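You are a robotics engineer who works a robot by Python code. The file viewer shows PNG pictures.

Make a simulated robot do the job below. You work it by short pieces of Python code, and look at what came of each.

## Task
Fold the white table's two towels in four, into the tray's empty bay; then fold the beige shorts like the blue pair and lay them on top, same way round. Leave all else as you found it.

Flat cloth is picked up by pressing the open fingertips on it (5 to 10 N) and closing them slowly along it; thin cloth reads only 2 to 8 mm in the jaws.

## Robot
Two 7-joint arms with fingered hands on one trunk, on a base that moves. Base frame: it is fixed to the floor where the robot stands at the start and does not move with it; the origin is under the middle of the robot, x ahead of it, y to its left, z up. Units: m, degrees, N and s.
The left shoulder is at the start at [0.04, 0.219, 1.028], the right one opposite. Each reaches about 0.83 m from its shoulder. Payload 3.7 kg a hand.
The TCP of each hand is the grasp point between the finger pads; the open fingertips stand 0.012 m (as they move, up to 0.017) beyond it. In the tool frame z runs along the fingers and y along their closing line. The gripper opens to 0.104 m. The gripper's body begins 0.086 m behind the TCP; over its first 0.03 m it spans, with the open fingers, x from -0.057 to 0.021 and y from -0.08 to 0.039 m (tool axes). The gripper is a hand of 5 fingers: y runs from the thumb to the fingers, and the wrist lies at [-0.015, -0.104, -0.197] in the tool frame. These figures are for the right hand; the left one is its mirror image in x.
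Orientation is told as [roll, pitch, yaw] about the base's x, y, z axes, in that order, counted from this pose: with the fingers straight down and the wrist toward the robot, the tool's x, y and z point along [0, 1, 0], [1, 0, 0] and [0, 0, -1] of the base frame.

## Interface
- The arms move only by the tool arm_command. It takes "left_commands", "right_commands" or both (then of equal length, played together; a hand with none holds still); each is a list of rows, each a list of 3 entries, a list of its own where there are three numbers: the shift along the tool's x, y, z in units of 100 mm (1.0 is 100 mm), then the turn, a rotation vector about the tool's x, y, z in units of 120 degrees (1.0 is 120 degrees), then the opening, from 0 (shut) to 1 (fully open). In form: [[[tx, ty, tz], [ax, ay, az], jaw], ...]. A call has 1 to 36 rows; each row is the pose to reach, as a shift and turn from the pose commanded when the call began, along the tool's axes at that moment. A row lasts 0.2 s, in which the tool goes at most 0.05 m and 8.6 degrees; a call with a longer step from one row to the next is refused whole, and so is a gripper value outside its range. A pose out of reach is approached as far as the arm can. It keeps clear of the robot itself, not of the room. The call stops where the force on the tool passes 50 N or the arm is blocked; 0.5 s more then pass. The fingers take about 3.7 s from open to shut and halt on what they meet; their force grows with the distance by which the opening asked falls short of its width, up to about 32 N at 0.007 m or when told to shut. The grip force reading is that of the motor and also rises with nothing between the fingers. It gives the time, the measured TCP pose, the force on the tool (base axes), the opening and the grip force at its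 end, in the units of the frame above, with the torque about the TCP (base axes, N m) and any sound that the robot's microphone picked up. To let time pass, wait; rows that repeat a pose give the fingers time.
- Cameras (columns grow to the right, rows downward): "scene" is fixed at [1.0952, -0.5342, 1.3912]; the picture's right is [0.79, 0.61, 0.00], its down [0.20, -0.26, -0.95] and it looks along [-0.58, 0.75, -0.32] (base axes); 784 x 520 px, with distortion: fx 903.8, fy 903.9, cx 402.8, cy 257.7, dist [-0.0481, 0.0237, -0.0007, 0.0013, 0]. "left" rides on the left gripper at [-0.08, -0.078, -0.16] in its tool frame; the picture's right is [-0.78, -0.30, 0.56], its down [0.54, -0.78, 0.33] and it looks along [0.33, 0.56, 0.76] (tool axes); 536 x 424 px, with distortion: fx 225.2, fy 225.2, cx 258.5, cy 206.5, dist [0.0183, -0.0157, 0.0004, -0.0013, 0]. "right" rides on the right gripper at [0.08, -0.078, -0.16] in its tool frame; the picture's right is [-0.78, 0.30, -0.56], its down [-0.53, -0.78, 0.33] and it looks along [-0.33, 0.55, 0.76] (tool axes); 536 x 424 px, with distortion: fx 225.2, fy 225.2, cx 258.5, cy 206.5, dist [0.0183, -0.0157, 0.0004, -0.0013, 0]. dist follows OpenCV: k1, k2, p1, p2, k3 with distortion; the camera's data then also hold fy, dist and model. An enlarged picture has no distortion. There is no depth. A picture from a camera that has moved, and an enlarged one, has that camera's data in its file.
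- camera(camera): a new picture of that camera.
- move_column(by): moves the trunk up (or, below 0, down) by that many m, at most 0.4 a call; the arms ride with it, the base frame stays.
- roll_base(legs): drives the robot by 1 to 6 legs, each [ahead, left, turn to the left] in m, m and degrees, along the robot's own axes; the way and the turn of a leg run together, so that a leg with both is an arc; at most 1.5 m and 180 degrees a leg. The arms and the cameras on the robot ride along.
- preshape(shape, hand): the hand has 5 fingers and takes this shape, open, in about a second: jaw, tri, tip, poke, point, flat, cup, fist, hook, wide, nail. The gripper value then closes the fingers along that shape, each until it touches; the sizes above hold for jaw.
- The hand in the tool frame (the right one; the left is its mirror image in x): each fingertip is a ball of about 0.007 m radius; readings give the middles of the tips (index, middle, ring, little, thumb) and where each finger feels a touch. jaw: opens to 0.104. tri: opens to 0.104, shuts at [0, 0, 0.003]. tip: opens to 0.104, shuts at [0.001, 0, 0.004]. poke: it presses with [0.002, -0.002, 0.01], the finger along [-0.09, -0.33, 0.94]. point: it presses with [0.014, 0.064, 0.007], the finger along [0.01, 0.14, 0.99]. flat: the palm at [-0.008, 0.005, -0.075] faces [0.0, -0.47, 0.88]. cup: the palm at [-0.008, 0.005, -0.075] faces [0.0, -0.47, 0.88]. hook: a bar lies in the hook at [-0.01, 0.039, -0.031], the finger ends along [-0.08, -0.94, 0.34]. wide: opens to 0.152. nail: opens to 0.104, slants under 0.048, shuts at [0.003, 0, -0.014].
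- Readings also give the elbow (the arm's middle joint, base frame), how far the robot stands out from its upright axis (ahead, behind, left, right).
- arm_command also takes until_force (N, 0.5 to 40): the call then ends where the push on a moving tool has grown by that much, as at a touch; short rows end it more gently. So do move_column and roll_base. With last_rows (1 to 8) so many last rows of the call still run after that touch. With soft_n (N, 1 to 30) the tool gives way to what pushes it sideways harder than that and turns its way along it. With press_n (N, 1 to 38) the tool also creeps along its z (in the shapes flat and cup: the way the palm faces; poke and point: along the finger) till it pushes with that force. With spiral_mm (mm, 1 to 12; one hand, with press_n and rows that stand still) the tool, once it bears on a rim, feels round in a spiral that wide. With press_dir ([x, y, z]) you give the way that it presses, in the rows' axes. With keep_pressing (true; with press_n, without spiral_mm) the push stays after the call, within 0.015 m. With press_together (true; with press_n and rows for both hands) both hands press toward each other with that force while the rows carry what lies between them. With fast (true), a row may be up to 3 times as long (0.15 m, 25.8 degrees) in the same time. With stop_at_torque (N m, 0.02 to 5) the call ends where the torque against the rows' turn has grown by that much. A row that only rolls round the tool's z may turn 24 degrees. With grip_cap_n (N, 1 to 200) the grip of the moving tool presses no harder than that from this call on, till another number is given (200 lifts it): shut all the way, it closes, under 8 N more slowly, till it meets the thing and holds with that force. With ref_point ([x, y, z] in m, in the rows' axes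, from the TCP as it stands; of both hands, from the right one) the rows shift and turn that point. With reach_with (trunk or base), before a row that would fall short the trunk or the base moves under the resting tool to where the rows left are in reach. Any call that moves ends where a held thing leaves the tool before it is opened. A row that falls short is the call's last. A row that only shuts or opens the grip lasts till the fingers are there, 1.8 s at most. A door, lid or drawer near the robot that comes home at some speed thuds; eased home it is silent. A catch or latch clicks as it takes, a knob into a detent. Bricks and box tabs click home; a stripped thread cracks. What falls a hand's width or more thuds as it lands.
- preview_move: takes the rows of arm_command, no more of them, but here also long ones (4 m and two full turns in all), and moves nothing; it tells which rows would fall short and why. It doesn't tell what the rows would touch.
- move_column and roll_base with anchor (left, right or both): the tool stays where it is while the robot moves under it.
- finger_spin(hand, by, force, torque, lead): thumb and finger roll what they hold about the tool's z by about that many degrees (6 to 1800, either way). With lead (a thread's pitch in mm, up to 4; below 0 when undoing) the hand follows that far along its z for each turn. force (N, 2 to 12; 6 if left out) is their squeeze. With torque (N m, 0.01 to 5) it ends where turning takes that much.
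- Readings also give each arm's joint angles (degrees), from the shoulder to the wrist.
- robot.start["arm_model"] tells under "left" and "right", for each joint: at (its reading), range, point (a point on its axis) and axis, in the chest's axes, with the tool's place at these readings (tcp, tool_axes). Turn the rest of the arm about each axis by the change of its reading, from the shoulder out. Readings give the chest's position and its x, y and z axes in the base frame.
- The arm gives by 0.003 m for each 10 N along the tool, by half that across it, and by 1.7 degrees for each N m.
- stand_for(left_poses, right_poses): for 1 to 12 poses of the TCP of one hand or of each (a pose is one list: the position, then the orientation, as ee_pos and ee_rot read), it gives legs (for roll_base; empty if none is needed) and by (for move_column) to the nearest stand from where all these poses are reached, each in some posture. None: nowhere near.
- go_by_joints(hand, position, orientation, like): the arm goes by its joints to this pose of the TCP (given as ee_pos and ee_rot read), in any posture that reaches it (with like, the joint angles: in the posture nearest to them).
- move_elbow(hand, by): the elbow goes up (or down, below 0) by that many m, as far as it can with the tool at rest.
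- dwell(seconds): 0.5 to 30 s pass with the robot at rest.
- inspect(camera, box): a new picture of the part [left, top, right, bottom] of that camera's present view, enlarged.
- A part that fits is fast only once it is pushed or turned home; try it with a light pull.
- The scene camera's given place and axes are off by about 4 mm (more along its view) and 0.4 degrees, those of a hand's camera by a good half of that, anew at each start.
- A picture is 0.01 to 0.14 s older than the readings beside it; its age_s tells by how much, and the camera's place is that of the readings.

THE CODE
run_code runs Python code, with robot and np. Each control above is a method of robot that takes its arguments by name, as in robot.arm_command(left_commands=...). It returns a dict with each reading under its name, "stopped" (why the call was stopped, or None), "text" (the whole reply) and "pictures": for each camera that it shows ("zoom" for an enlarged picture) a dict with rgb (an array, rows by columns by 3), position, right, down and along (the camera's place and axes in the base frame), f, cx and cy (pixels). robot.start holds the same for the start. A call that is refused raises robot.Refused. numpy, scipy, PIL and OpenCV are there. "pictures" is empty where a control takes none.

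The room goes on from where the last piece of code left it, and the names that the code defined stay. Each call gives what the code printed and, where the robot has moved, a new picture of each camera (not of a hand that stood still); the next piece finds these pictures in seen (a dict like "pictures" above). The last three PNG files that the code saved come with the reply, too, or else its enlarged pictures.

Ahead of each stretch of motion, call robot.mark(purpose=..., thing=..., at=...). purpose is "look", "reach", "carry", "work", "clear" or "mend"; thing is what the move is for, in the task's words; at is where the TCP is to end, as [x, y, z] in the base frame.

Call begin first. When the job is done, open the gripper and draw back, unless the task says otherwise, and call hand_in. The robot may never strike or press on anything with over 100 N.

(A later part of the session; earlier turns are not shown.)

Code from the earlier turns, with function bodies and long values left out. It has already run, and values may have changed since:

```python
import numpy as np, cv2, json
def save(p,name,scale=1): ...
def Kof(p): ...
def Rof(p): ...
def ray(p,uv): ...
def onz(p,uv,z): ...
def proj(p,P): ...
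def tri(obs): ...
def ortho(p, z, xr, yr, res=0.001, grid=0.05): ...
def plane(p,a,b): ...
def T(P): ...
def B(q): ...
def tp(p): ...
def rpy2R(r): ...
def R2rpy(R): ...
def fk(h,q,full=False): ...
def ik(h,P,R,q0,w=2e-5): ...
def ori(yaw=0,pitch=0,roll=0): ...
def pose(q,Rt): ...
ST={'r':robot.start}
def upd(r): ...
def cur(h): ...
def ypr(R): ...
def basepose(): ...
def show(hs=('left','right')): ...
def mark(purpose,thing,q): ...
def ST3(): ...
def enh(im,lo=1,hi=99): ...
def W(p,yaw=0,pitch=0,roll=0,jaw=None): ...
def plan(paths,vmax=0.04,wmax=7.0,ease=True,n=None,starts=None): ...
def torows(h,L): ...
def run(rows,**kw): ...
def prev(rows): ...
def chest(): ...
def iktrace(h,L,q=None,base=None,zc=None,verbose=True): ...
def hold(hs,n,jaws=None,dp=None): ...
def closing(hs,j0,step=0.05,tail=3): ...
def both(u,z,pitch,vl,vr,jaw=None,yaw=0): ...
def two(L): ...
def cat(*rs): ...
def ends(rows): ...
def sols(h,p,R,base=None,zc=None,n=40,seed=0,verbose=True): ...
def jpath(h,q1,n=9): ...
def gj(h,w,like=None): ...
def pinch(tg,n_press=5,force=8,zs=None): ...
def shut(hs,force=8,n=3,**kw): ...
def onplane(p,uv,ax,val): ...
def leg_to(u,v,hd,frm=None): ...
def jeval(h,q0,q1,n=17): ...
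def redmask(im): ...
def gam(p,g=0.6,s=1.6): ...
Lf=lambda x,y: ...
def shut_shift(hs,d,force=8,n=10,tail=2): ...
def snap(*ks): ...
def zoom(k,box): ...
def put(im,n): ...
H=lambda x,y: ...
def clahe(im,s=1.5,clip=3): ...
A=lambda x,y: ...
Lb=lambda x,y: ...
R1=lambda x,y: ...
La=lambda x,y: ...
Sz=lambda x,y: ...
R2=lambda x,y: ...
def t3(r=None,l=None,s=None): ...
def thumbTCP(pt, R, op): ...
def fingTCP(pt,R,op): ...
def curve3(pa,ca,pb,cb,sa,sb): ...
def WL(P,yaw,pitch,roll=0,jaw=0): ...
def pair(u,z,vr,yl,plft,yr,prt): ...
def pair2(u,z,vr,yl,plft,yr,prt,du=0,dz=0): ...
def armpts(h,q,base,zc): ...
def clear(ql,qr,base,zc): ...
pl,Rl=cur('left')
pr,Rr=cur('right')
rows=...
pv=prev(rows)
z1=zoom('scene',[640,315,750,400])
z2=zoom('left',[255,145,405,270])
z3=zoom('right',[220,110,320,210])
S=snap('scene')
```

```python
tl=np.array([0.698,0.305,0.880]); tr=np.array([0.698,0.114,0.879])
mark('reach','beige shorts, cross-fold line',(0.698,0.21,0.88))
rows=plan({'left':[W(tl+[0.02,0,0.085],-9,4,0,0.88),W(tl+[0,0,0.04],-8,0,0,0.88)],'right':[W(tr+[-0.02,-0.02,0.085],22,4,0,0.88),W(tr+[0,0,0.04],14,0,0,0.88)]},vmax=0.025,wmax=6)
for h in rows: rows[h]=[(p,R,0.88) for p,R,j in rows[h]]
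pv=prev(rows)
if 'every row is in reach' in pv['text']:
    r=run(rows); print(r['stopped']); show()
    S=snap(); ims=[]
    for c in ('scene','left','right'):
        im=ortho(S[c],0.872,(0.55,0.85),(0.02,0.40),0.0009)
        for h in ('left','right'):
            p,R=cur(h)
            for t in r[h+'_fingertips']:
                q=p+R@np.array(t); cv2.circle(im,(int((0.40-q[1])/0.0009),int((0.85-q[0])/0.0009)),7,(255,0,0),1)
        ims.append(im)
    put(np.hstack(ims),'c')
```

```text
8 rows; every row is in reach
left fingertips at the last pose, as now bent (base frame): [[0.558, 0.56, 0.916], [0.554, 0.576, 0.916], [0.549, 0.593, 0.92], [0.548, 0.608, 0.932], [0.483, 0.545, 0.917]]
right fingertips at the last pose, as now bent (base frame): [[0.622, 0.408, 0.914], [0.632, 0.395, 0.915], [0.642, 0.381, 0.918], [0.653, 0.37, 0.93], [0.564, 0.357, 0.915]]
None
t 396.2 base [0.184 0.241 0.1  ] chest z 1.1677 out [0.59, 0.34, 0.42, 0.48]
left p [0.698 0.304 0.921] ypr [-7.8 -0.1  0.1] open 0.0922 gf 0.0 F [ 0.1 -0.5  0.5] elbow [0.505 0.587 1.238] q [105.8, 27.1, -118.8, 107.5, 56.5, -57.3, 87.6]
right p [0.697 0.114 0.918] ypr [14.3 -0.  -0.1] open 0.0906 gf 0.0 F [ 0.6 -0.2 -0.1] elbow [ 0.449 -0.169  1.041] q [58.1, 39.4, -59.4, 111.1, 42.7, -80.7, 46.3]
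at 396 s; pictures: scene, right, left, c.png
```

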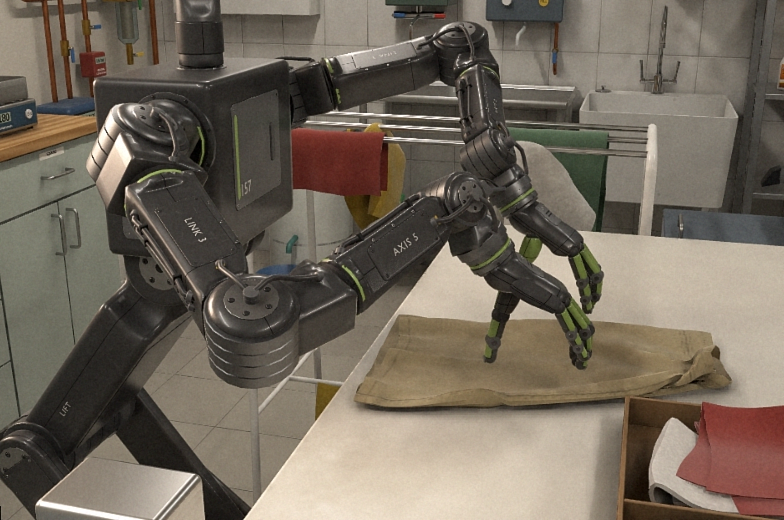

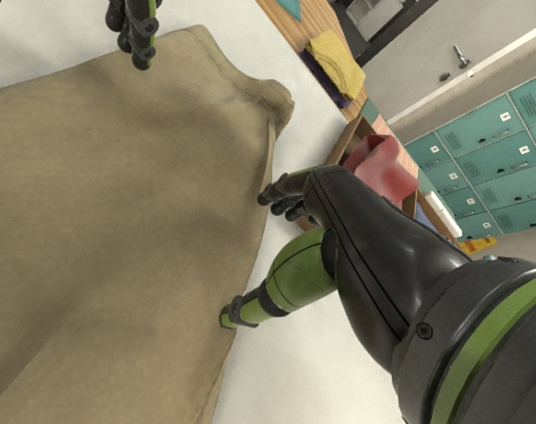

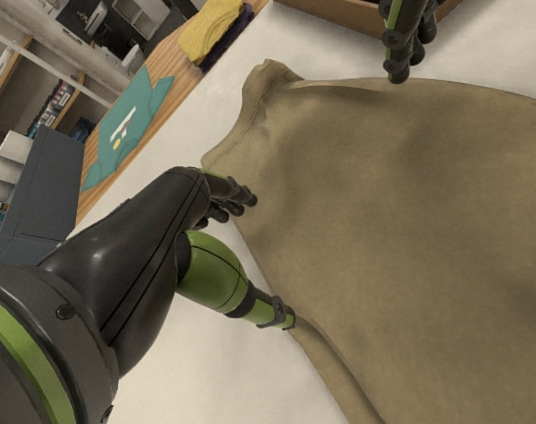

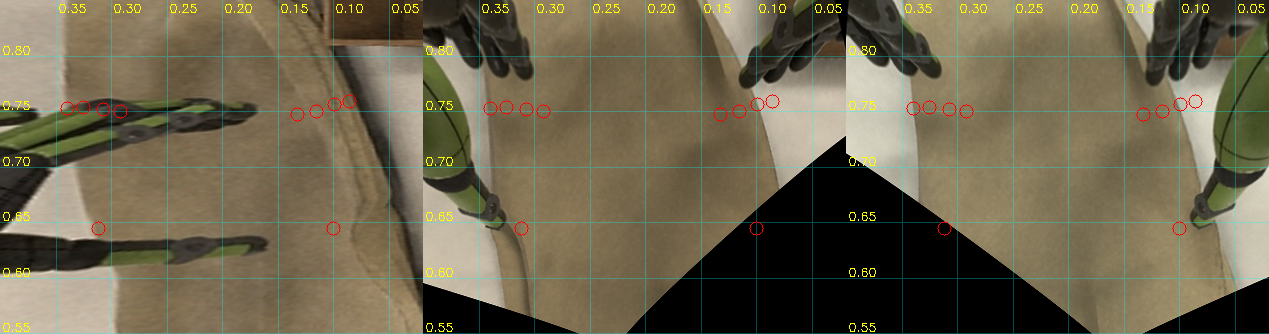

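```python
tl=np.array([0.698,0.297,0.880]); tr=np.array([0.698,0.113,0.879])
Rl=ori(-5,0); Rr=ori(16,0)
pv=prev({'left':[(tl,Rl,0.88)],'right':[(tr,Rr,0.88)]})
if 'every row is in reach' in pv['text']:
    r=pinch({'left':(tl,Rl),'right':(tr,Rr)},n_press=5,force=9)
    print(r['stopped'],r['left_wrist_torque'],r['right_wrist_torque'])
    z1=zoom('scene',[400,270,700,430]); put(clahe(z1['rgb'],1.5,2),'b')
```

```text
1 rows; every row is in reach
left fingertips at the last pose, as now bent (base frame): [[0.576, 0.56, 0.875], [0.57, 0.576, 0.875], [0.565, 0.592, 0.879], [0.558, 0.604, 0.895], [0.472, 0.532, 0.876]]
right fingertips at the last pose, as now bent (base frame): [[0.633, 0.418, 0.875], [0.643, 0.405, 0.875], [0.655, 0.392, 0.879], [0.664, 0.38, 0.896], [0.554, 0.346, 0.876]]
t 399.0 base [0.184 0.241 0.1  ] chest z 1.1664 out [0.59, 0.34, 0.4, 0.48]
left p [0.697 0.297 0.873] ypr [-4.9  0.3  0. ] open 0.0922 gf 0.1 F [ 0.5 -0.4  8.7] elbow [0.518 0.571 1.207] q [99.7, 23.8, -120.6, 104.7, 49.3, -58.0, 95.2]
right p [0.699 0.113 0.872] ypr [15.7  0.2 -0.1] open 0.0929 gf 0.0 F [-0.3 -1.4  9.5] elbow [ 0.437 -0.168  1.021] q [53.2, 39.3, -61.1, 108.1, 38.6, -74.1, 44.6]
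None [0.07, 0.13, 0.08] [-0.03, 0.04, -0.02]
at 399 s; pictures: scene, right, left, b.png
```

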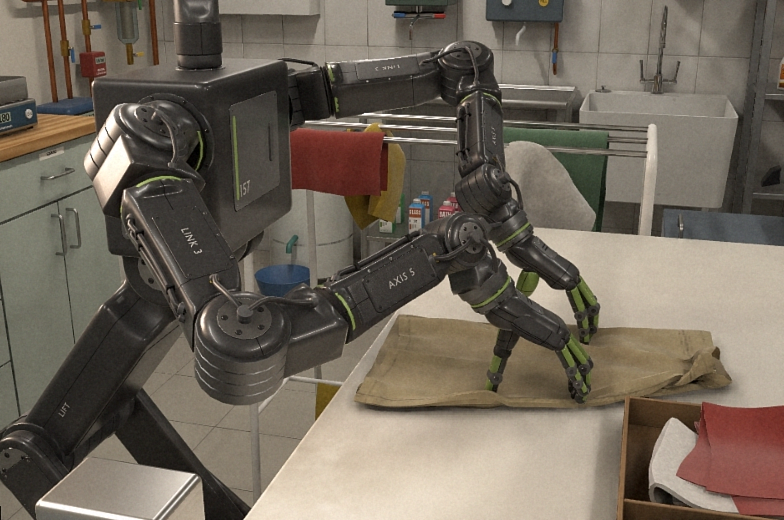

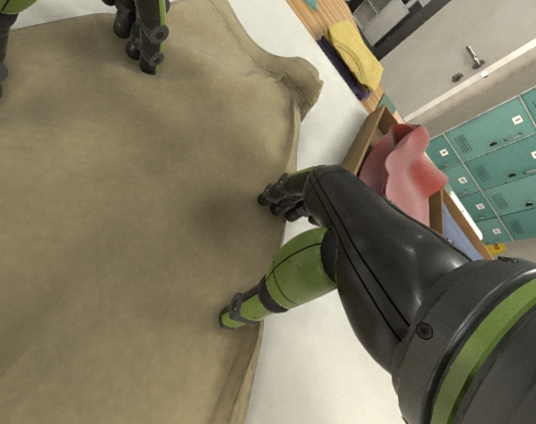

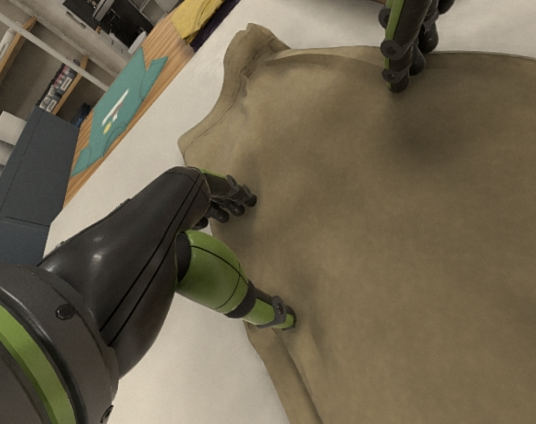

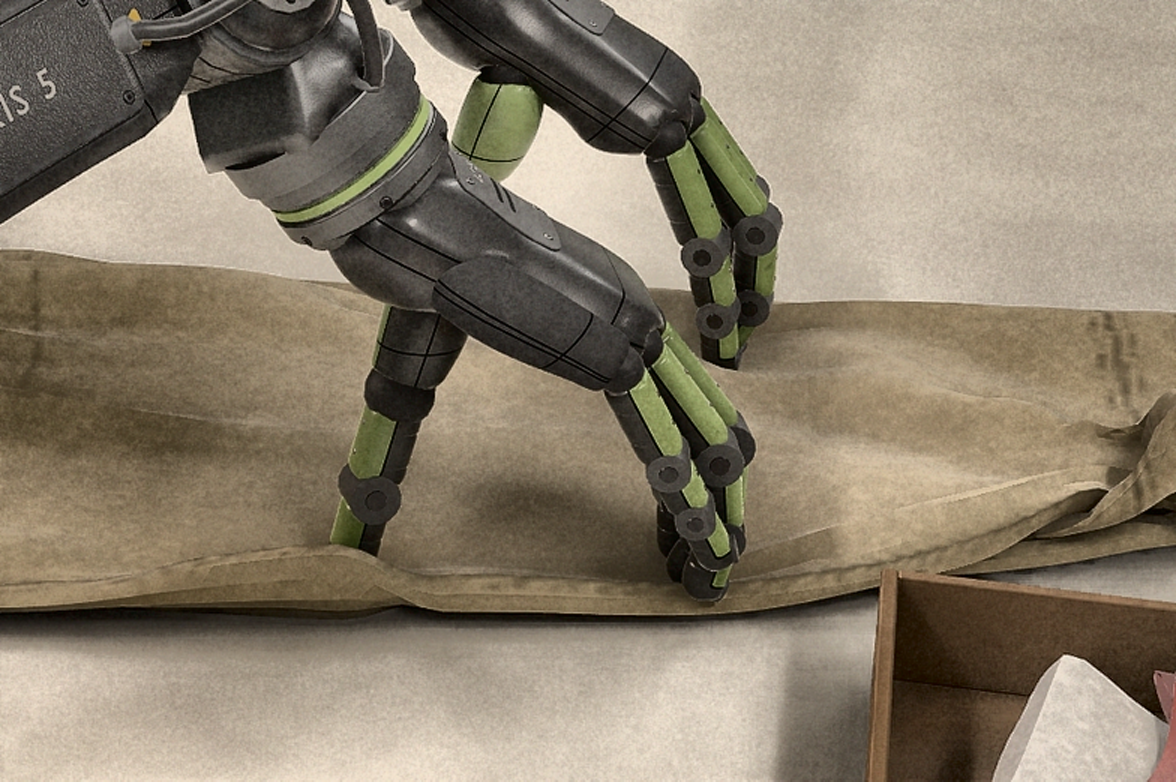

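```python
mark('work','beige shorts, pinch up the cross fold',(0.698,0.205,0.873))
r=run(hold(('left','right'),3,jaws=[0,0,0])); show(); print(r['left_fingertips']); print(r['right_fingertips'])
z1=zoom('scene',[380,270,720,430]); put(clahe(z1['rgb'],1.5,2),'b')
z2=zoom('left',[180,60,480,340]); z3=zoom('right',[40,40,340,340]); put(np.hstack([clahe(z2['rgb'],1.2,2),clahe(z3['rgb'],1.2,2)]),'c')
```

```text
t 404.5 base [0.184 0.241 0.1  ] chest z 1.1662 out [0.56, 0.34, 0.4, 0.48]
left p [0.697 0.296 0.874] ypr [-5.   0.2 -0.1] open 0.0015 gf 31.5 F [-1.2 -0.9 11.1] elbow [0.519 0.57  1.207] q [99.8, 23.7, -120.5, 104.6, 49.6, -57.9, 94.9]
right p [0.697 0.115 0.873] ypr [15.9  0.1  0. ] open 0.0 gf 31.7 F [-1.9  0.2 12. ] elbow [ 0.438 -0.167  1.021] q [53.3, 39.2, -61.1, 108.0, 39.0, -74.1, 44.4]
[[-0.0054, -0.0022, 0.0022], [0.0105, -0.0027, 0.0012], [0.028, -0.0001, 0.0013], [0.042, 0.0385, -0.0119], [-0.0013, -0.0227, 0.0021]]
[[0.0059, -0.0025, 0.0026], [-0.0116, -0.0008, 0.0027], [-0.028, -0.0007, -0.0001], [-0.0431, 0.0023, -0.0123], [-0.0001, -0.0194, 0.002]]
at 405 s; pictures: scene, right, left, b.png, c.png
```

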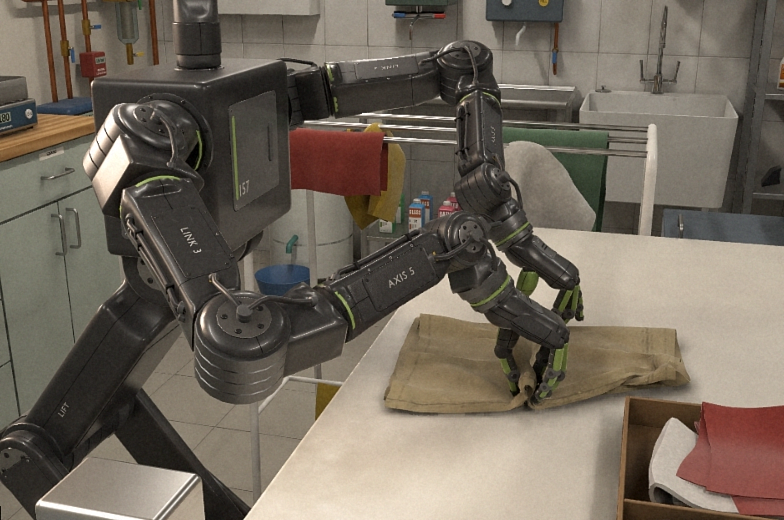

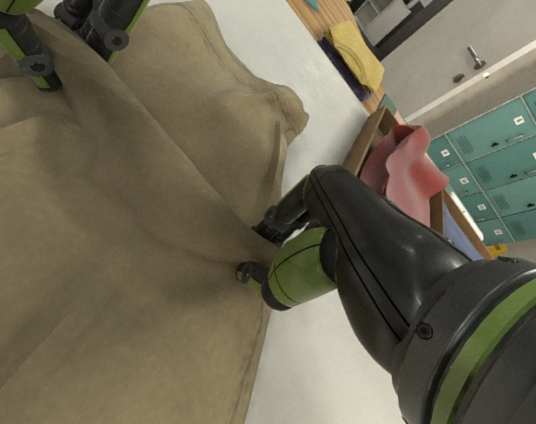

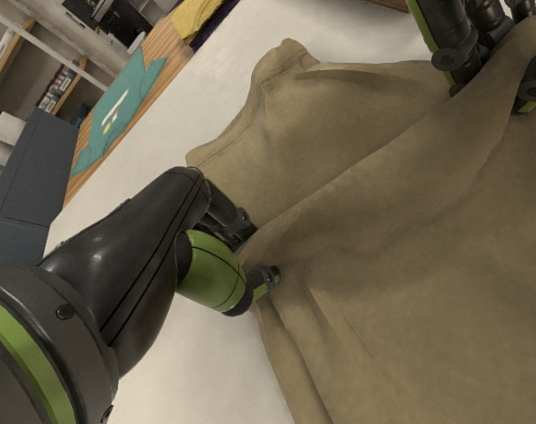

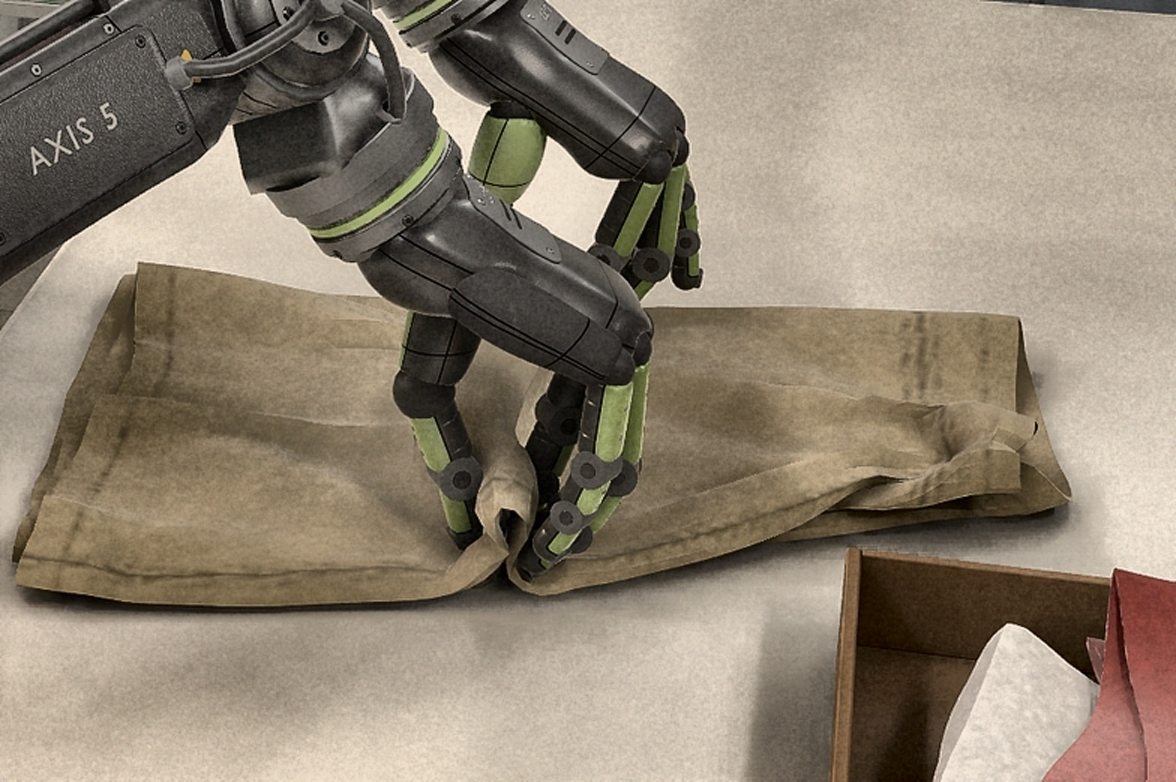

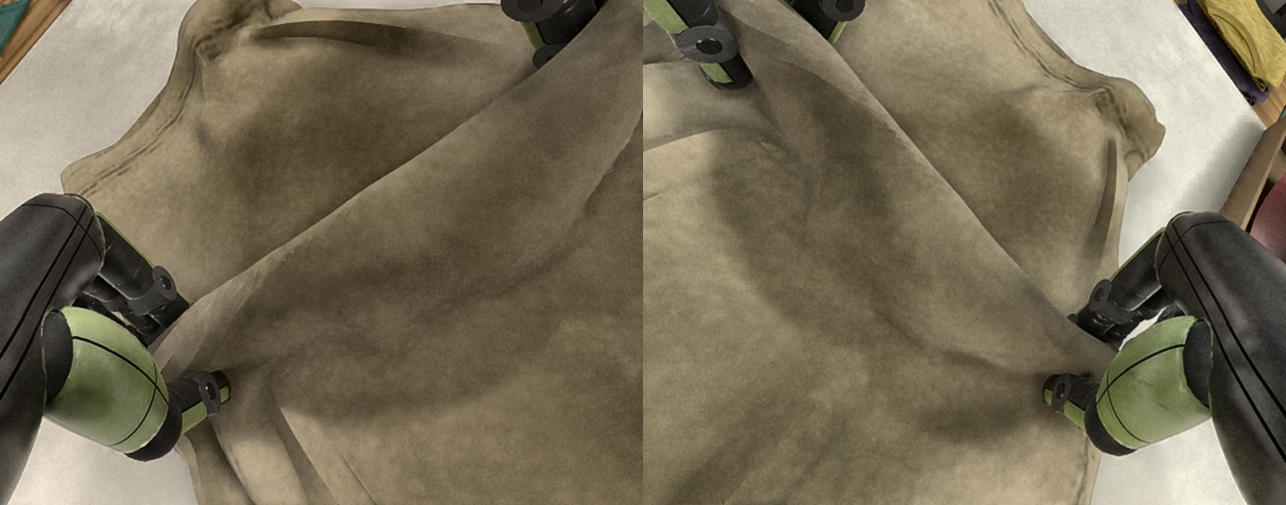

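```python
OF=np.array([0,-0.011,0.002])
pl,Rl=cur('left'); pr,Rr=cur('right'); PL=pl+Rl@OF; PR=pr+Rr@OF; print(PL,PR,np.linalg.norm(PL-PR))
sep=np.linalg.norm(PL-PR)+0.003
def WP(P,yaw,pitch,jaw=0): return W(np.array(P)-ori(yaw,pitch)@OF,yaw,pitch,0,jaw)
def pr2(u,vc,z,pt,yl=-10,yr=14,jaw=0): return WP((u,vc+sep/2,z),yl,pt,jaw),WP((u,vc-sep/2,z),yr,pt,jaw)
vc=(PL[1]+PR[1])/2
wp=[pr2(0.687,vc,0.90,1,-6,16),pr2(0.69,vc,1.0,15,-8,15),pr2(0.71,vc,1.09,32),pr2(0.76,vc,1.125,45)]
rows=plan({'left':[a[0] for a in wp],'right':[a[1] for a in wp]},vmax=0.025,wmax=5)
pv=prev(rows)
if 'every row is in reach' in pv['text']:
    mark('work','beige shorts, cross fold',(0.76,vc,1.125))
    r=run(rows); print(r['stopped']); show(); print(r['left_fingertips']); print(r['right_fingertips'])
    z1=zoom('scene',[470,120,720,400]); put(clahe(z1['rgb'],1.6,2),'b')
```

```text
[0.686 0.297 0.872] [0.687 0.112 0.871] 0.18562896742289392
14 rows; every row is in reach
left fingertips at the last pose, as now bent (base frame): [[0.586, 0.572, 1.125], [0.583, 0.588, 1.125], [0.58, 0.605, 1.128], [0.594, 0.623, 1.164], [0.572, 0.574, 1.111]]
right fingertips at the last pose, as now bent (base frame): [[0.657, 0.411, 1.124], [0.668, 0.399, 1.125], [0.677, 0.383, 1.127], [0.681, 0.368, 1.137], [0.65, 0.398, 1.112]]
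None
t 408.0 base [0.184 0.241 0.1  ] chest z 1.1669 out [0.62, 0.34, 0.45, 0.5]
left p [0.766 0.299 1.128] ypr [-9.6 45.  -0.2] open 0.0017 gf 32.1 F [ 0.4 -1.5 -0.9] elbow [0.475 0.621 1.274] q [114.7, 34.1, -113.0, 117.8, 16.0, -66.2, 104.8]
right p [0.767 0.111 1.127] ypr [14.1 44.6 -0.3] open 0.0 gf 31.9 F [ 0.4 -0.8 -2.1] elbow [ 0.443 -0.187  1.062] q [60.9, 43.2, -48.2, 120.4, 17.9, -63.2, 52.6]
[[-0.0062, -0.0005, 0.0033], [0.0106, -0.0013, 0.0035], [0.028, -0.0001, 0.0013], [0.042, 0.0385, -0.0119], [-0.0015, -0.02, 0.0011]]
[[0.006, -0.0008, 0.0034], [-0.0119, 0.0011, 0.0051], [-0.028, -0.0001, 0.0012], [-0.0431, 0.0023, -0.0123], [-0.0003, -0.0188, 0.0026]]
at 408 s; pictures: scene, right, left, b.png
```

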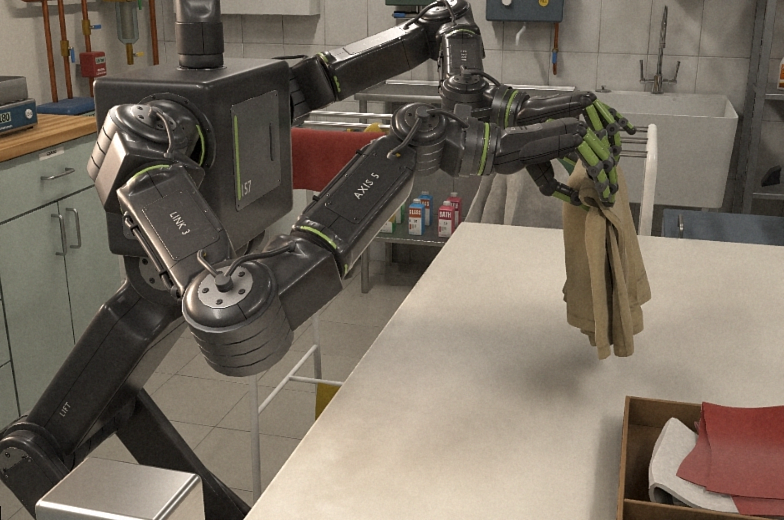

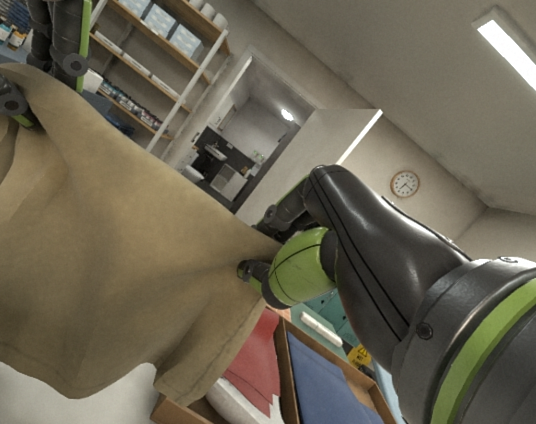

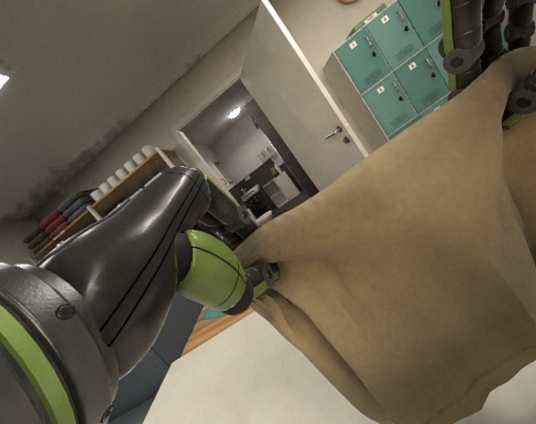

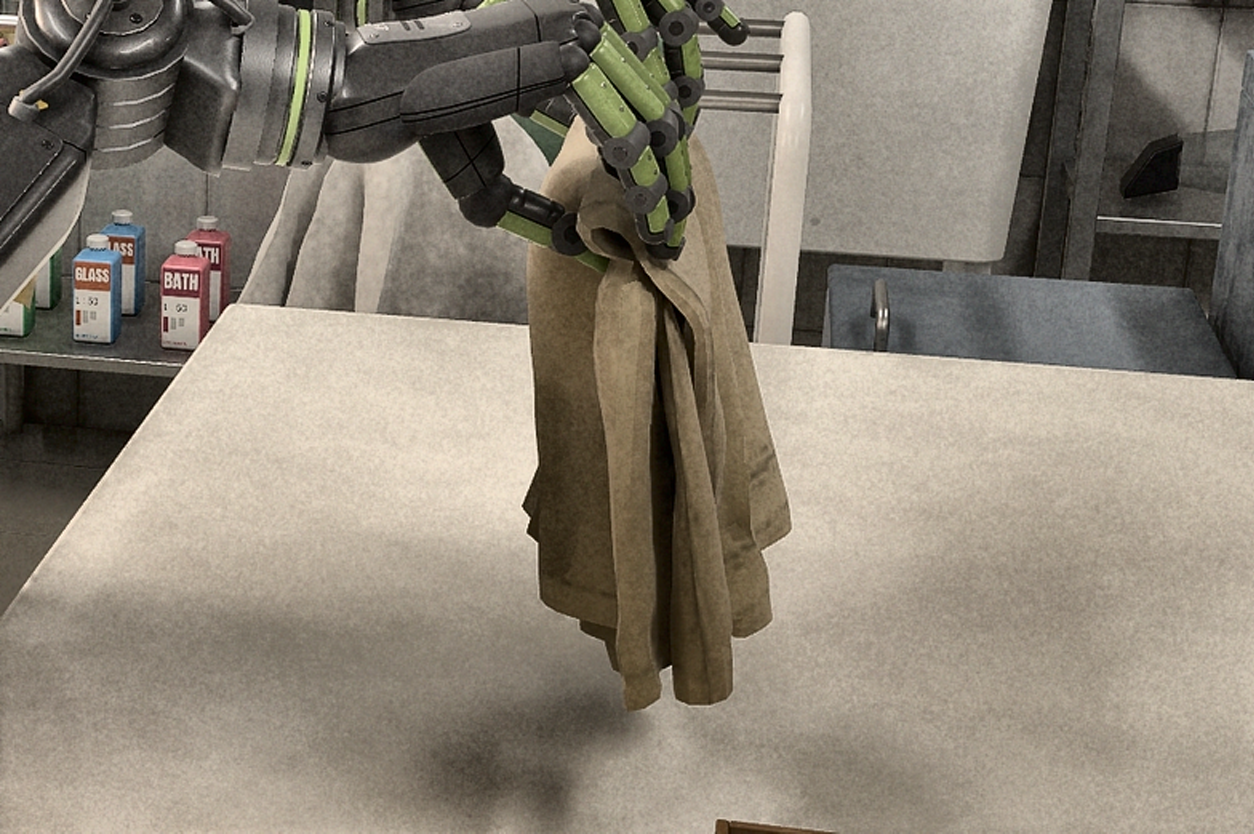

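```python
print('legs corner',onplane(z1,np.array((640,708))/1.6,1,0.08),'waist corner',onplane(z1,np.array((700,703))/1.6,1,0.13),'waist left',onplane(z1,np.array((785,535))/1.6,1,0.32))
mark('carry','beige shorts, to the blue pair',(1.05,-0.295,1.12))
r=upd(robot.move_column(by=0.062)); print(r['stopped'])
r=upd(robot.move_elbow(hand='right',by=0.2)); print(r['stopped']); show(); print(r['text'][:300])
```

```text
legs corner [0.777 0.08  0.931] waist corner [0.8   0.13  0.914] waist left [0.834 0.32  0.92 ]
None
None
t 411.8 base [0.184 0.241 0.1  ] chest z 1.2281 out [0.62, 0.29, 0.45, 0.52]
left p [0.767 0.299 1.19 ] ypr [-9.6 45.  -0.2] open 0.0015 gf 31.7 F [-0.1 -1.7 -0.6] elbow [0.474 0.621 1.337] q [115.0, 34.2, -113.2, 117.9, 16.1, -66.2, 104.9]
right p [0.767 0.112 1.19 ] ypr [14.5 44.7 -0.8] open 0.0 gf 31.7 F [ 0.3 -1.3 -1.7] elbow [ 0.428 -0.207  1.322] q [117.2, 48.8, -116.7, 120.6, 12.3, -51.7, 100.2]
time: 411.8
left_ee_pos: [0.5858, 0.5779, 1.19]
left_ee_rot: [-0.2, -45.0, 13.7]
left_wrist_force: [0.6, -1.6, -0.6]
left_wrist_torque: [0.0, 0.17, 0.12]
left_opening: 0.0015
left_finger_force: 31.7
left_shape: jaw
left_fingertips: [[-0.0062, -0.0005, 0.0033], [0.0106, -0.0013, 0.0035], [0.028, -0.0
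at 412 s; pictures: scene, right, left
```

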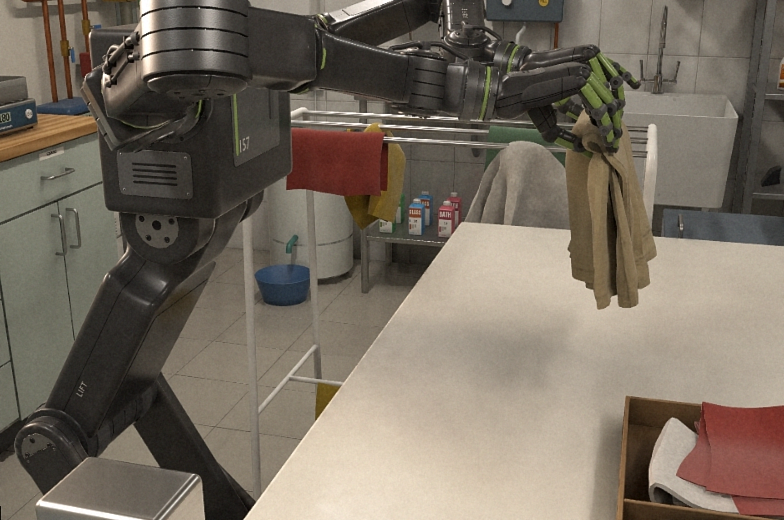

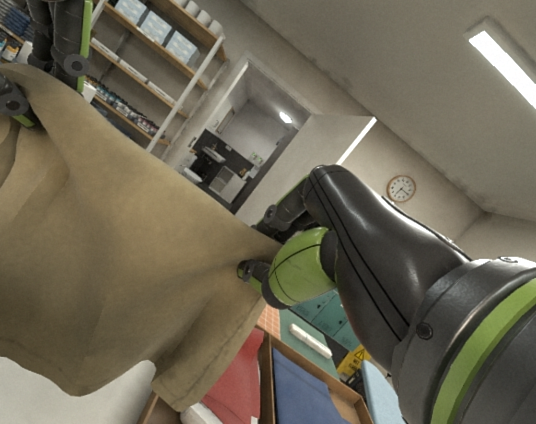

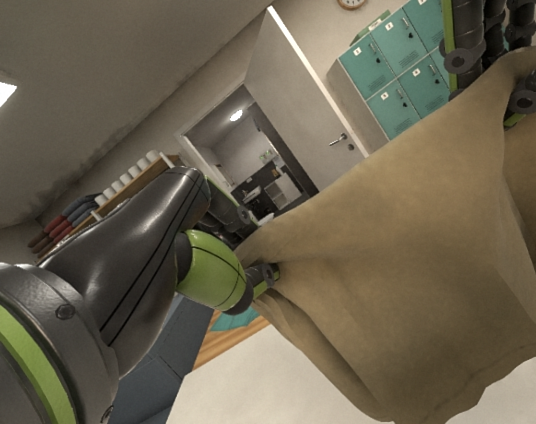

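```python
r=upd(robot.roll_base(legs=[leg_to(0.195,-0.255,-1)])); print(r['stopped']); show()
S=snap(); put(clahe(S['left']['rgb'],1.8,2),'a'); put(clahe(S['right']['rgb'],1.8,2),'b')
```

```text
None
t 419.2 base [ 0.196 -0.254 -0.5  ] chest z 1.2281 out [0.62, 0.29, 0.45, 0.52]
left p [ 0.78 -0.2   1.19] ypr [-10.5  45.   -0.1] open 0.0015 gf 31.7 F [ 0.  -1.7 -0.5] elbow [0.491 0.127 1.337] q [115.0, 34.2, -113.2, 117.9, 16.1, -66.2, 104.9]
right p [ 0.778 -0.388  1.189] ypr [13.3 44.6 -0.3] open 0.0 gf 31.9 F [ 0.4 -0.8 -1.8] elbow [ 0.434 -0.701  1.321] q [117.0, 49.0, -116.5, 120.5, 12.5, -51.6, 100.2]
at 420 s; pictures: scene, right, left, a.png, b.png
```

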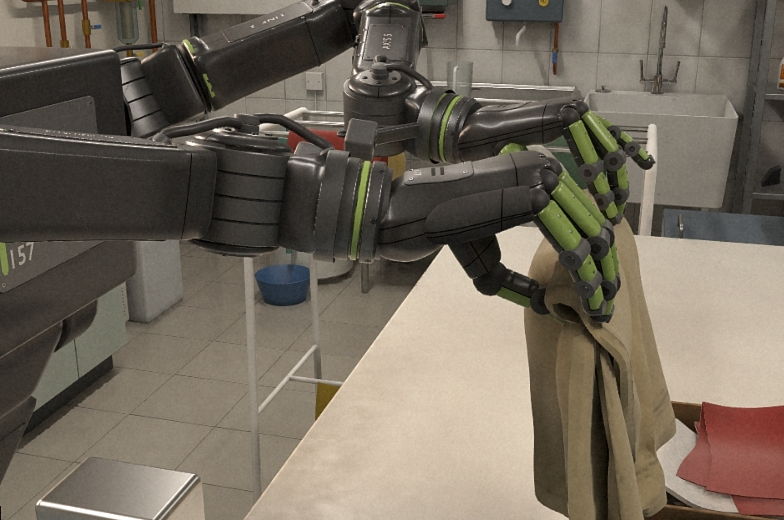

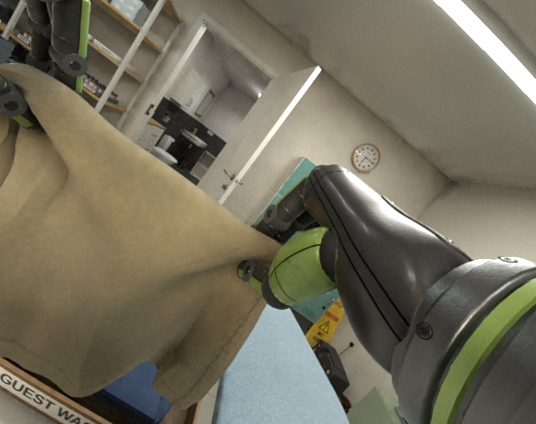

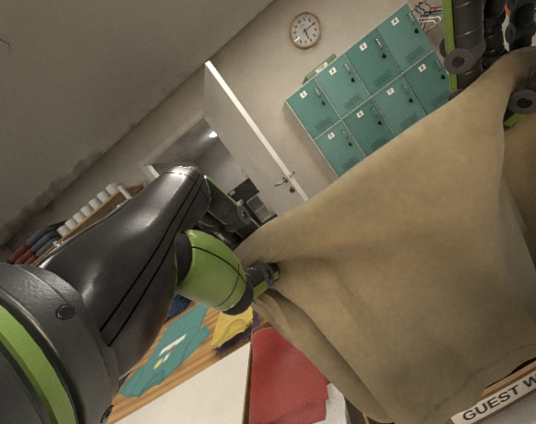

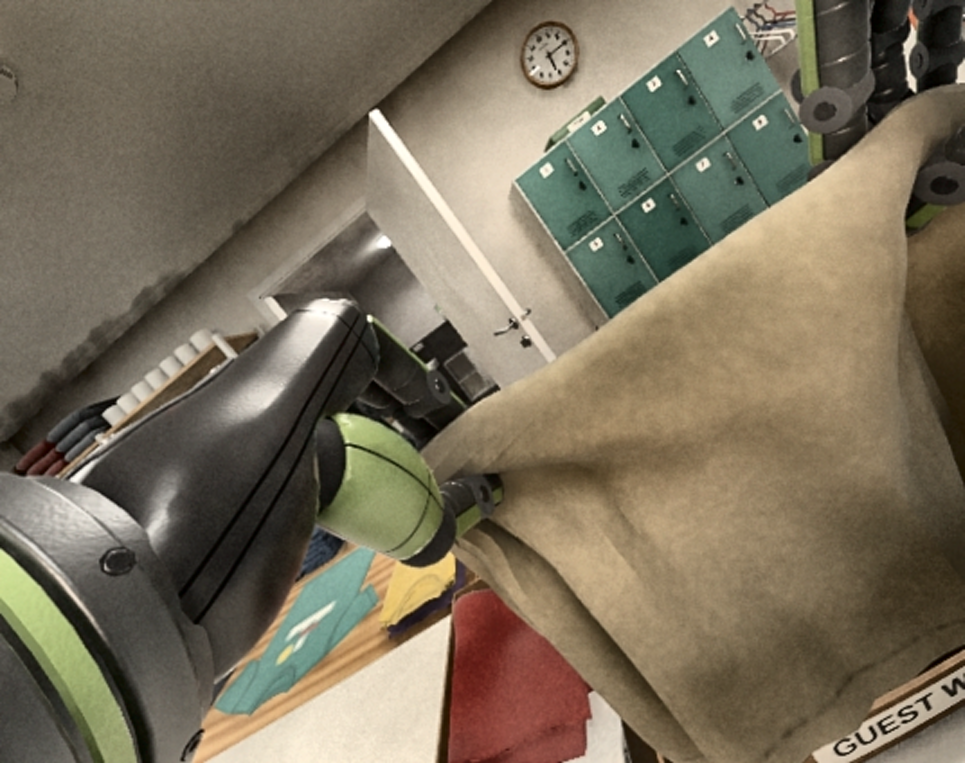

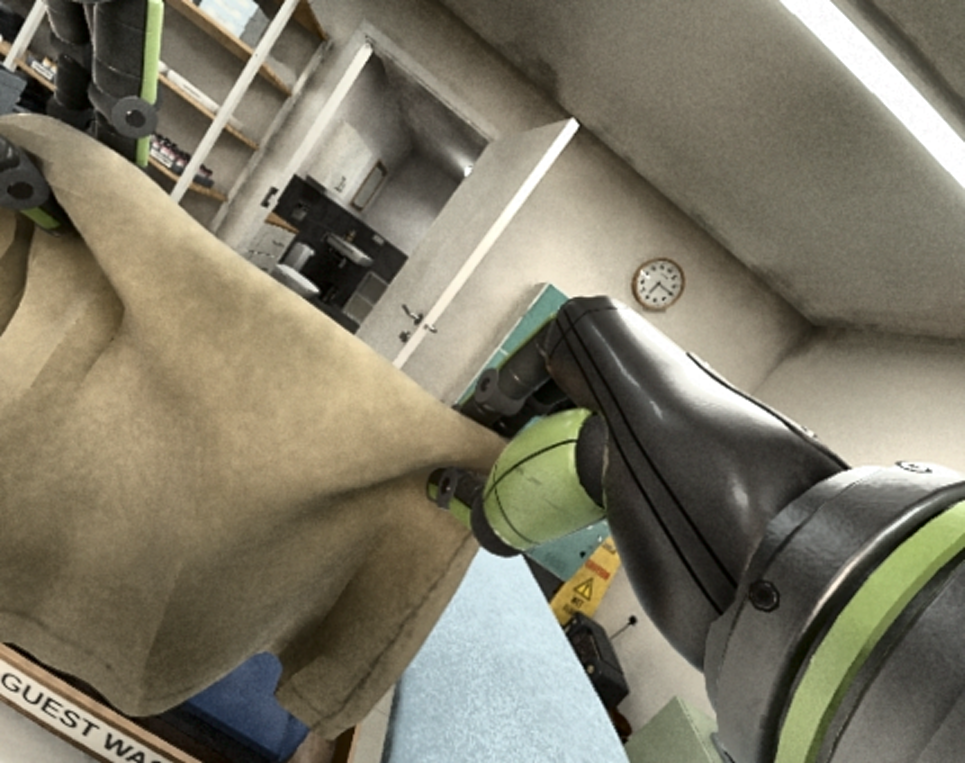

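```python
lo=np.array([0.43,-0.60,0.8]); hi=np.array([0.56,-0.42,1.07])
def boxclear(q,base,zc):
    best=9
    for a,b,ra in armpts('right',q,base,zc):
        P=a+np.linspace(0,1,20)[:,None]*(b-a); d=np.linalg.norm(np.maximum(0,np.maximum(lo-P,P-hi)),axis=1).min()-ra
        best=min(best,d)
    return round(float(best),3)
vc=-0.305
def mk(L): 
    wp=[pr2(u,vc,z,pt,-15,8) for u,z,pt in L]; return {'left':[a[0] for a in wp],'right':[a[1] for a in wp]}
Lpath=[(0.93,1.16,50),(1.035,1.115,54),(1.04,1.095,54),(1.01,1.078,52),(0.975,1.055,49),(0.93,1.01,45),(0.89,0.955,41),(0.862,0.918,38),(0.89,0.916,38)]
bs=(0.212,-0.254,-0.5)
pp=mk(Lpath); ql=ST['r']['left_joint angles']; q=ST['r']['right_joint angles']
for wl,wr in zip(pp['left'],pp['right']):
    ql=iktrace('left',[wl],q=ql,base=bs,zc=1.228); q=iktrace('right',[wr],q=q,base=bs,zc=1.228); print('   box',boxclear(q,bs,1.228),'arms',clear(ql,q,bs,1.228))
```

```text
left [ 0.935 -0.212  1.17 ] [-15.  50.   0.] err 0.000 [ 103.   25. -112.   82.    1.  -40.  110.] elb [0.54 0.08 1.29]
right [ 0.935 -0.399  1.17 ] [ 8. 50. -0.] err 0.000 [ 103.   34. -113.   86.    0.  -41.  108.] elb [ 0.52 -0.64  1.28]
   box 0.132 arms (np.float64(0.04), 4, 4)
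left [ 1.04  -0.212  1.125] [-15.  54.   0.] err 0.000 [  87.    8. -103.   38.  -29.  -19.  129.] elb [ 0.57 -0.01  1.21]
right [ 1.04  -0.399  1.125] [ 8. 54.  0.] err 0.000 [  88.   18. -105.   45.  -24.  -23.  126.] elb [ 0.56 -0.55  1.21]
   box 0.084 arms (np.float64(0.042), 4, 4)
left [ 1.045 -0.212  1.105] [-15.  54.   0.] err 0.000 [  84.    5. -101.   32.  -39.  -17.  137.] elb [ 0.57 -0.03  1.19]
right [ 1.045 -0.399  1.105] [ 8. 54.  0.] err 0.000 [  85.   15. -103.   41.  -31.  -21.  131.] elb [ 0.56 -0.54  1.2 ]
   box 0.068 arms (np.float64(0.042), 4, 4)
left [ 1.015 -0.212  1.088] [-15.  52.   0.] err 0.000 [  87.   12. -107.   49.  -24.  -26.  127.] elb [0.57 0.01 1.2 ]
right [ 1.015 -0.399  1.088] [ 8. 52. -0.] err 0.000 [  87.   22. -107.   55.  -22.  -28.  124.] elb [ 0.55 -0.58  1.21]
   box 0.072 arms (np.float64(0.041), 4, 4)
left [ 0.981 -0.212  1.065] [-15.  49.   0.] err 0.000 [  88.   17. -111.   62.  -17.  -33.  122.] elb [0.56 0.04 1.21]
right [ 0.981 -0.399  1.065] [ 8. 49. -0.] err 0.000 [  88.   27. -110.   67.  -17.  -34.  120.] elb [ 0.54 -0.6   1.21]
   box 0.068 arms (np.float64(0.04), 4, 4)
left [ 0.936 -0.212  1.019] [-15.  45.   0.] err 0.000 [  87.   21. -114.   74.  -14.  -40.  119.] elb [0.56 0.06 1.2 ]
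right [ 0.936 -0.398  1.019] [ 8. 45.  0.] err 0.000 [  87.   31. -112.   78.  -15.  -40.  118.] elb [ 0.53 -0.62  1.2 ]
   box 0.044 arms (np.float64(0.038), 4, 4)
left [ 0.897 -0.212  0.964] [-15.  41.  -0.] err 0.000 [  83.   23. -116.   80.  -14.  -44.  119.] elb [0.55 0.07 1.19]
right [ 0.897 -0.398  0.964] [ 8. 41.  0.] err 0.000 [  83.   33. -114.   84.  -16.  -45.  118.] elb [ 0.52 -0.63  1.18]
   box 0.009 arms (np.float64(0.036), 4, 4)
left [ 0.869 -0.213  0.926] [-15.  38.  -0.] err 0.000 [  81.   23. -117.   83.  -14.  -47.  119.] elb [0.55 0.07 1.17]
right [ 0.869 -0.398  0.926] [ 8. 38.  0.] err 0.000 [  80.   34. -115.   87.  -16.  -47.  119.] elb [ 0.52 -0.64  1.17]
   box -0.014 arms (np.float64(0.034), 4, 4)
left [ 0.897 -0.213  0.924] [-15.  38.  -0.] err 0.000 [  80.   20. -116.   74.  -15.  -42.  120.] elb [0.55 0.05 1.17]
right [ 0.897 -0.398  0.924] [ 8. 38.  0.] err 0.000 [  79.   31. -115.   79.  -16.  -42.  120.] elb [ 0.52 -0.62  1.17]
   box -0.005 arms (np.float64(0.034), 4, 4)
at 420 s; pictures: none, as the robot has not moved
```

```python
def mk(L): 
    wp=[pr2(u,vc,z,pt,yl,yr) for u,z,pt,yl,yr in L]; return {'left':[a[0] for a in wp],'right':[a[1] for a in wp]}
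Lpath=[(0.93,1.16,50,-13,9),(1.04,1.115,54,-13,7),(1.045,1.095,54,-13,7),(1.015,1.078,51,-15,5),(0.98,1.055,46,-17,2),(0.935,1.01,40,-20,-1),(0.895,0.955,34,-22,-4),(0.868,0.918,30,-23,-5),(0.895,0.916,30,-23,-5)]
pp=mk(Lpath); ql=ST['r']['left_joint angles']; q=ST['r']['right_joint angles']
for wl,wr in zip(pp['left'],pp['right']):
    ql=iktrace('left',[wl],q=ql,base=bs,zc=1.228); q=iktrace('right',[wr],q=q,base=bs,zc=1.228); print('   box',boxclear(q,bs,1.228),'arms',clear(ql,q,bs,1.228))
```

```text
left [ 0.935 -0.212  1.17 ] [-13.  50.  -0.] err 0.000 [ 103.   24. -113.   82.    2.  -43.  110.] elb [0.55 0.07 1.29]
right [ 0.935 -0.398  1.17 ] [ 9. 50. -0.] err 0.000 [ 103.   35. -113.   86.   -0.  -39.  108.] elb [ 0.51 -0.64  1.28]
   box 0.131 arms (np.float64(0.037), 4, 4)
left [ 1.045 -0.212  1.125] [-13.  54.   0.] err 0.000 [  88.    6. -107.   35.  -25.  -20.  129.] elb [ 0.57 -0.03  1.21]
right [ 1.045 -0.399  1.125] [ 7. 54.  0.] err 0.000 [  88.   16. -105.   43.  -23.  -22.  125.] elb [ 0.56 -0.55  1.21]
   box 0.083 arms (np.float64(0.032), 4, 4)
left [ 1.05  -0.212  1.105] [-13.  54.   0.] err 0.000 [  85.    3. -105.   28.  -35.  -18.  138.] elb [ 0.57 -0.04  1.19]
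right [ 1.05  -0.399  1.105] [ 7. 54.  0.] err 0.000 [  85.   14. -103.   38.  -31.  -21.  131.] elb [ 0.56 -0.53  1.2 ]
   box 0.067 arms (np.float64(0.032), 4, 4)
left [ 1.02  -0.212  1.088] [-15.  51.   0.] err 0.000 [  88.   11. -111.   46.  -22.  -24.  129.] elb [0.57 0.   1.21]
right [ 1.02  -0.399  1.088] [ 5. 51. -0.] err 0.000 [  88.   19. -109.   53.  -16.  -30.  120.] elb [ 0.55 -0.57  1.21]
   box 0.078 arms (np.float64(0.032), 4, 4)
left [ 0.986 -0.212  1.064] [-17.  46.   0.] err 0.000 [  91.   16. -116.   59.  -13.  -27.  125.] elb [0.56 0.03 1.23]
right [ 0.986 -0.399  1.064] [ 2. 46.  0.] err 0.000 [  90.   23. -113.   65.   -4.  -39.  113.] elb [ 0.55 -0.58  1.22]
   box 0.081 arms (np.float64(0.027), 4, 4)
left [ 0.942 -0.213  1.019] [-20.  40.  -0.] err 0.000 [  92.   20. -120.   70.  -10.  -29.  123.] elb [0.56 0.05 1.23]
right [ 0.942 -0.399  1.019] [-1. 40. -0.] err 0.000 [  90.   26. -115.   76.    2.  -48.  111.] elb [ 0.54 -0.6   1.22]
   box 0.064 arms (np.float64(0.026), 4, 4)
left [ 0.902 -0.214  0.963] [-22.  34.   0.] err 0.000 [  90.   21. -123.   76.   -9.  -30.  122.] elb [0.56 0.06 1.22]
right [ 0.903 -0.4    0.963] [-4. 34. -0.] err 0.000 [  87.   26. -116.   81.    6.  -54.  111.] elb [ 0.54 -0.6   1.2 ]
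   box 0.035 arms (np.float64(0.022), 4, 4)
left [ 0.876 -0.214  0.925] [-23.  30.  -0.] err 0.000 [  89.   21. -125.   78.   -8.  -31.  121.] elb [0.56 0.06 1.21]
right [ 0.876 -0.4    0.925] [-5. 30. -0.] err 0.000 [  84.   27. -117.   84.    7.  -57.  112.] elb [ 0.54 -0.6   1.19]
   box 0.015 arms (np.float64(0.021), 4, 4)
left [ 0.903 -0.214  0.923] [-23.  30.  -0.] err 0.000 [  87.   19. -125.   70.   -8.  -25.  122.] elb [0.56 0.05 1.2 ]
right [ 0.903 -0.4    0.923] [-5. 30. -0.] err 0.000 [  84.   24. -117.   76.    8.  -52.  110.] elb [ 0.54 -0.59  1.19]
   box 0.023 arms (np.float64(0.021), 4, 4)
at 420 s; pictures: none, as the robot has not moved
```

```python
r=upd(robot.roll_base(legs=[leg_to(0.212,-0.254,-0.8)])); print(r['stopped']); show()
rows=plan(mk(Lpath[:2]),vmax=0.03,wmax=5)
pv=prev(rows)
if 'every row is in reach' in pv['text']:
    r=run(rows); print(r['stopped']); show()
    S=snap(); put(clahe(S['left']['rgb'],1.8,2),'a'); put(clahe(S['right']['rgb'],1.8,2),'b')
```

```text
None
t 422.3 base [ 0.216 -0.252 -1.1  ] chest z 1.228 out [0.62, 0.29, 0.45, 0.52]
left p [ 0.798 -0.202  1.189] ypr [-10.7  44.8  -0.2] open 0.0015 gf 32.1 F [-0.4 -1.4 -0.7] elbow [0.509 0.126 1.336] q [114.9, 34.1, -113.2, 117.8, 16.1, -66.1, 104.9]
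right p [ 0.795 -0.39   1.188] ypr [13.1 44.5 -0.3] open 0.0 gf 32.1 F [ 1.  -0.5 -2.1] elbow [ 0.448 -0.702  1.321] q [116.9, 48.9, -116.5, 120.4, 12.5, -51.5, 100.2]
10 rows; every row is in reach
left fingertips at the last pose, as now bent (base frame): [[1.045, 0.213, 1.125], [1.041, 0.229, 1.123], [1.037, 0.246, 1.126], [1.046, 0.262, 1.164], [1.031, 0.214, 1.11]]
right fingertips at the last pose, as now bent (base frame): [[1.114, 0.053, 1.125], [1.125, 0.039, 1.124], [1.13, 0.023, 1.126], [1.13, 0.005, 1.135], [1.108, 0.042, 1.111]]
None
t 425.8 base [ 0.216 -0.252 -1.1  ] chest z 1.2277 out [0.86, 0.29, 0.32, 0.37]
left p [ 1.043 -0.212  1.126] ypr [-13.1  54.1   0.3] open 0.0017 gf 32.5 F [ 0.1 -1.8 -1.5] elbow [ 0.573 -0.007  1.212] q [87.9, 9.1, -103.4, 41.8, -21.1, -23.4, 121.4]
right p [ 1.043 -0.399  1.126] ypr [ 7.3 54.  -0.3] open 0.0 gf 31.6 F [ 0.9 -0.4 -1.9] elbow [ 0.555 -0.556  1.214] q [88.1, 18.0, -102.4, 47.0, -21.4, -23.7, 120.5]
at 426 s; pictures: scene, right, left, a.png, b.png
```

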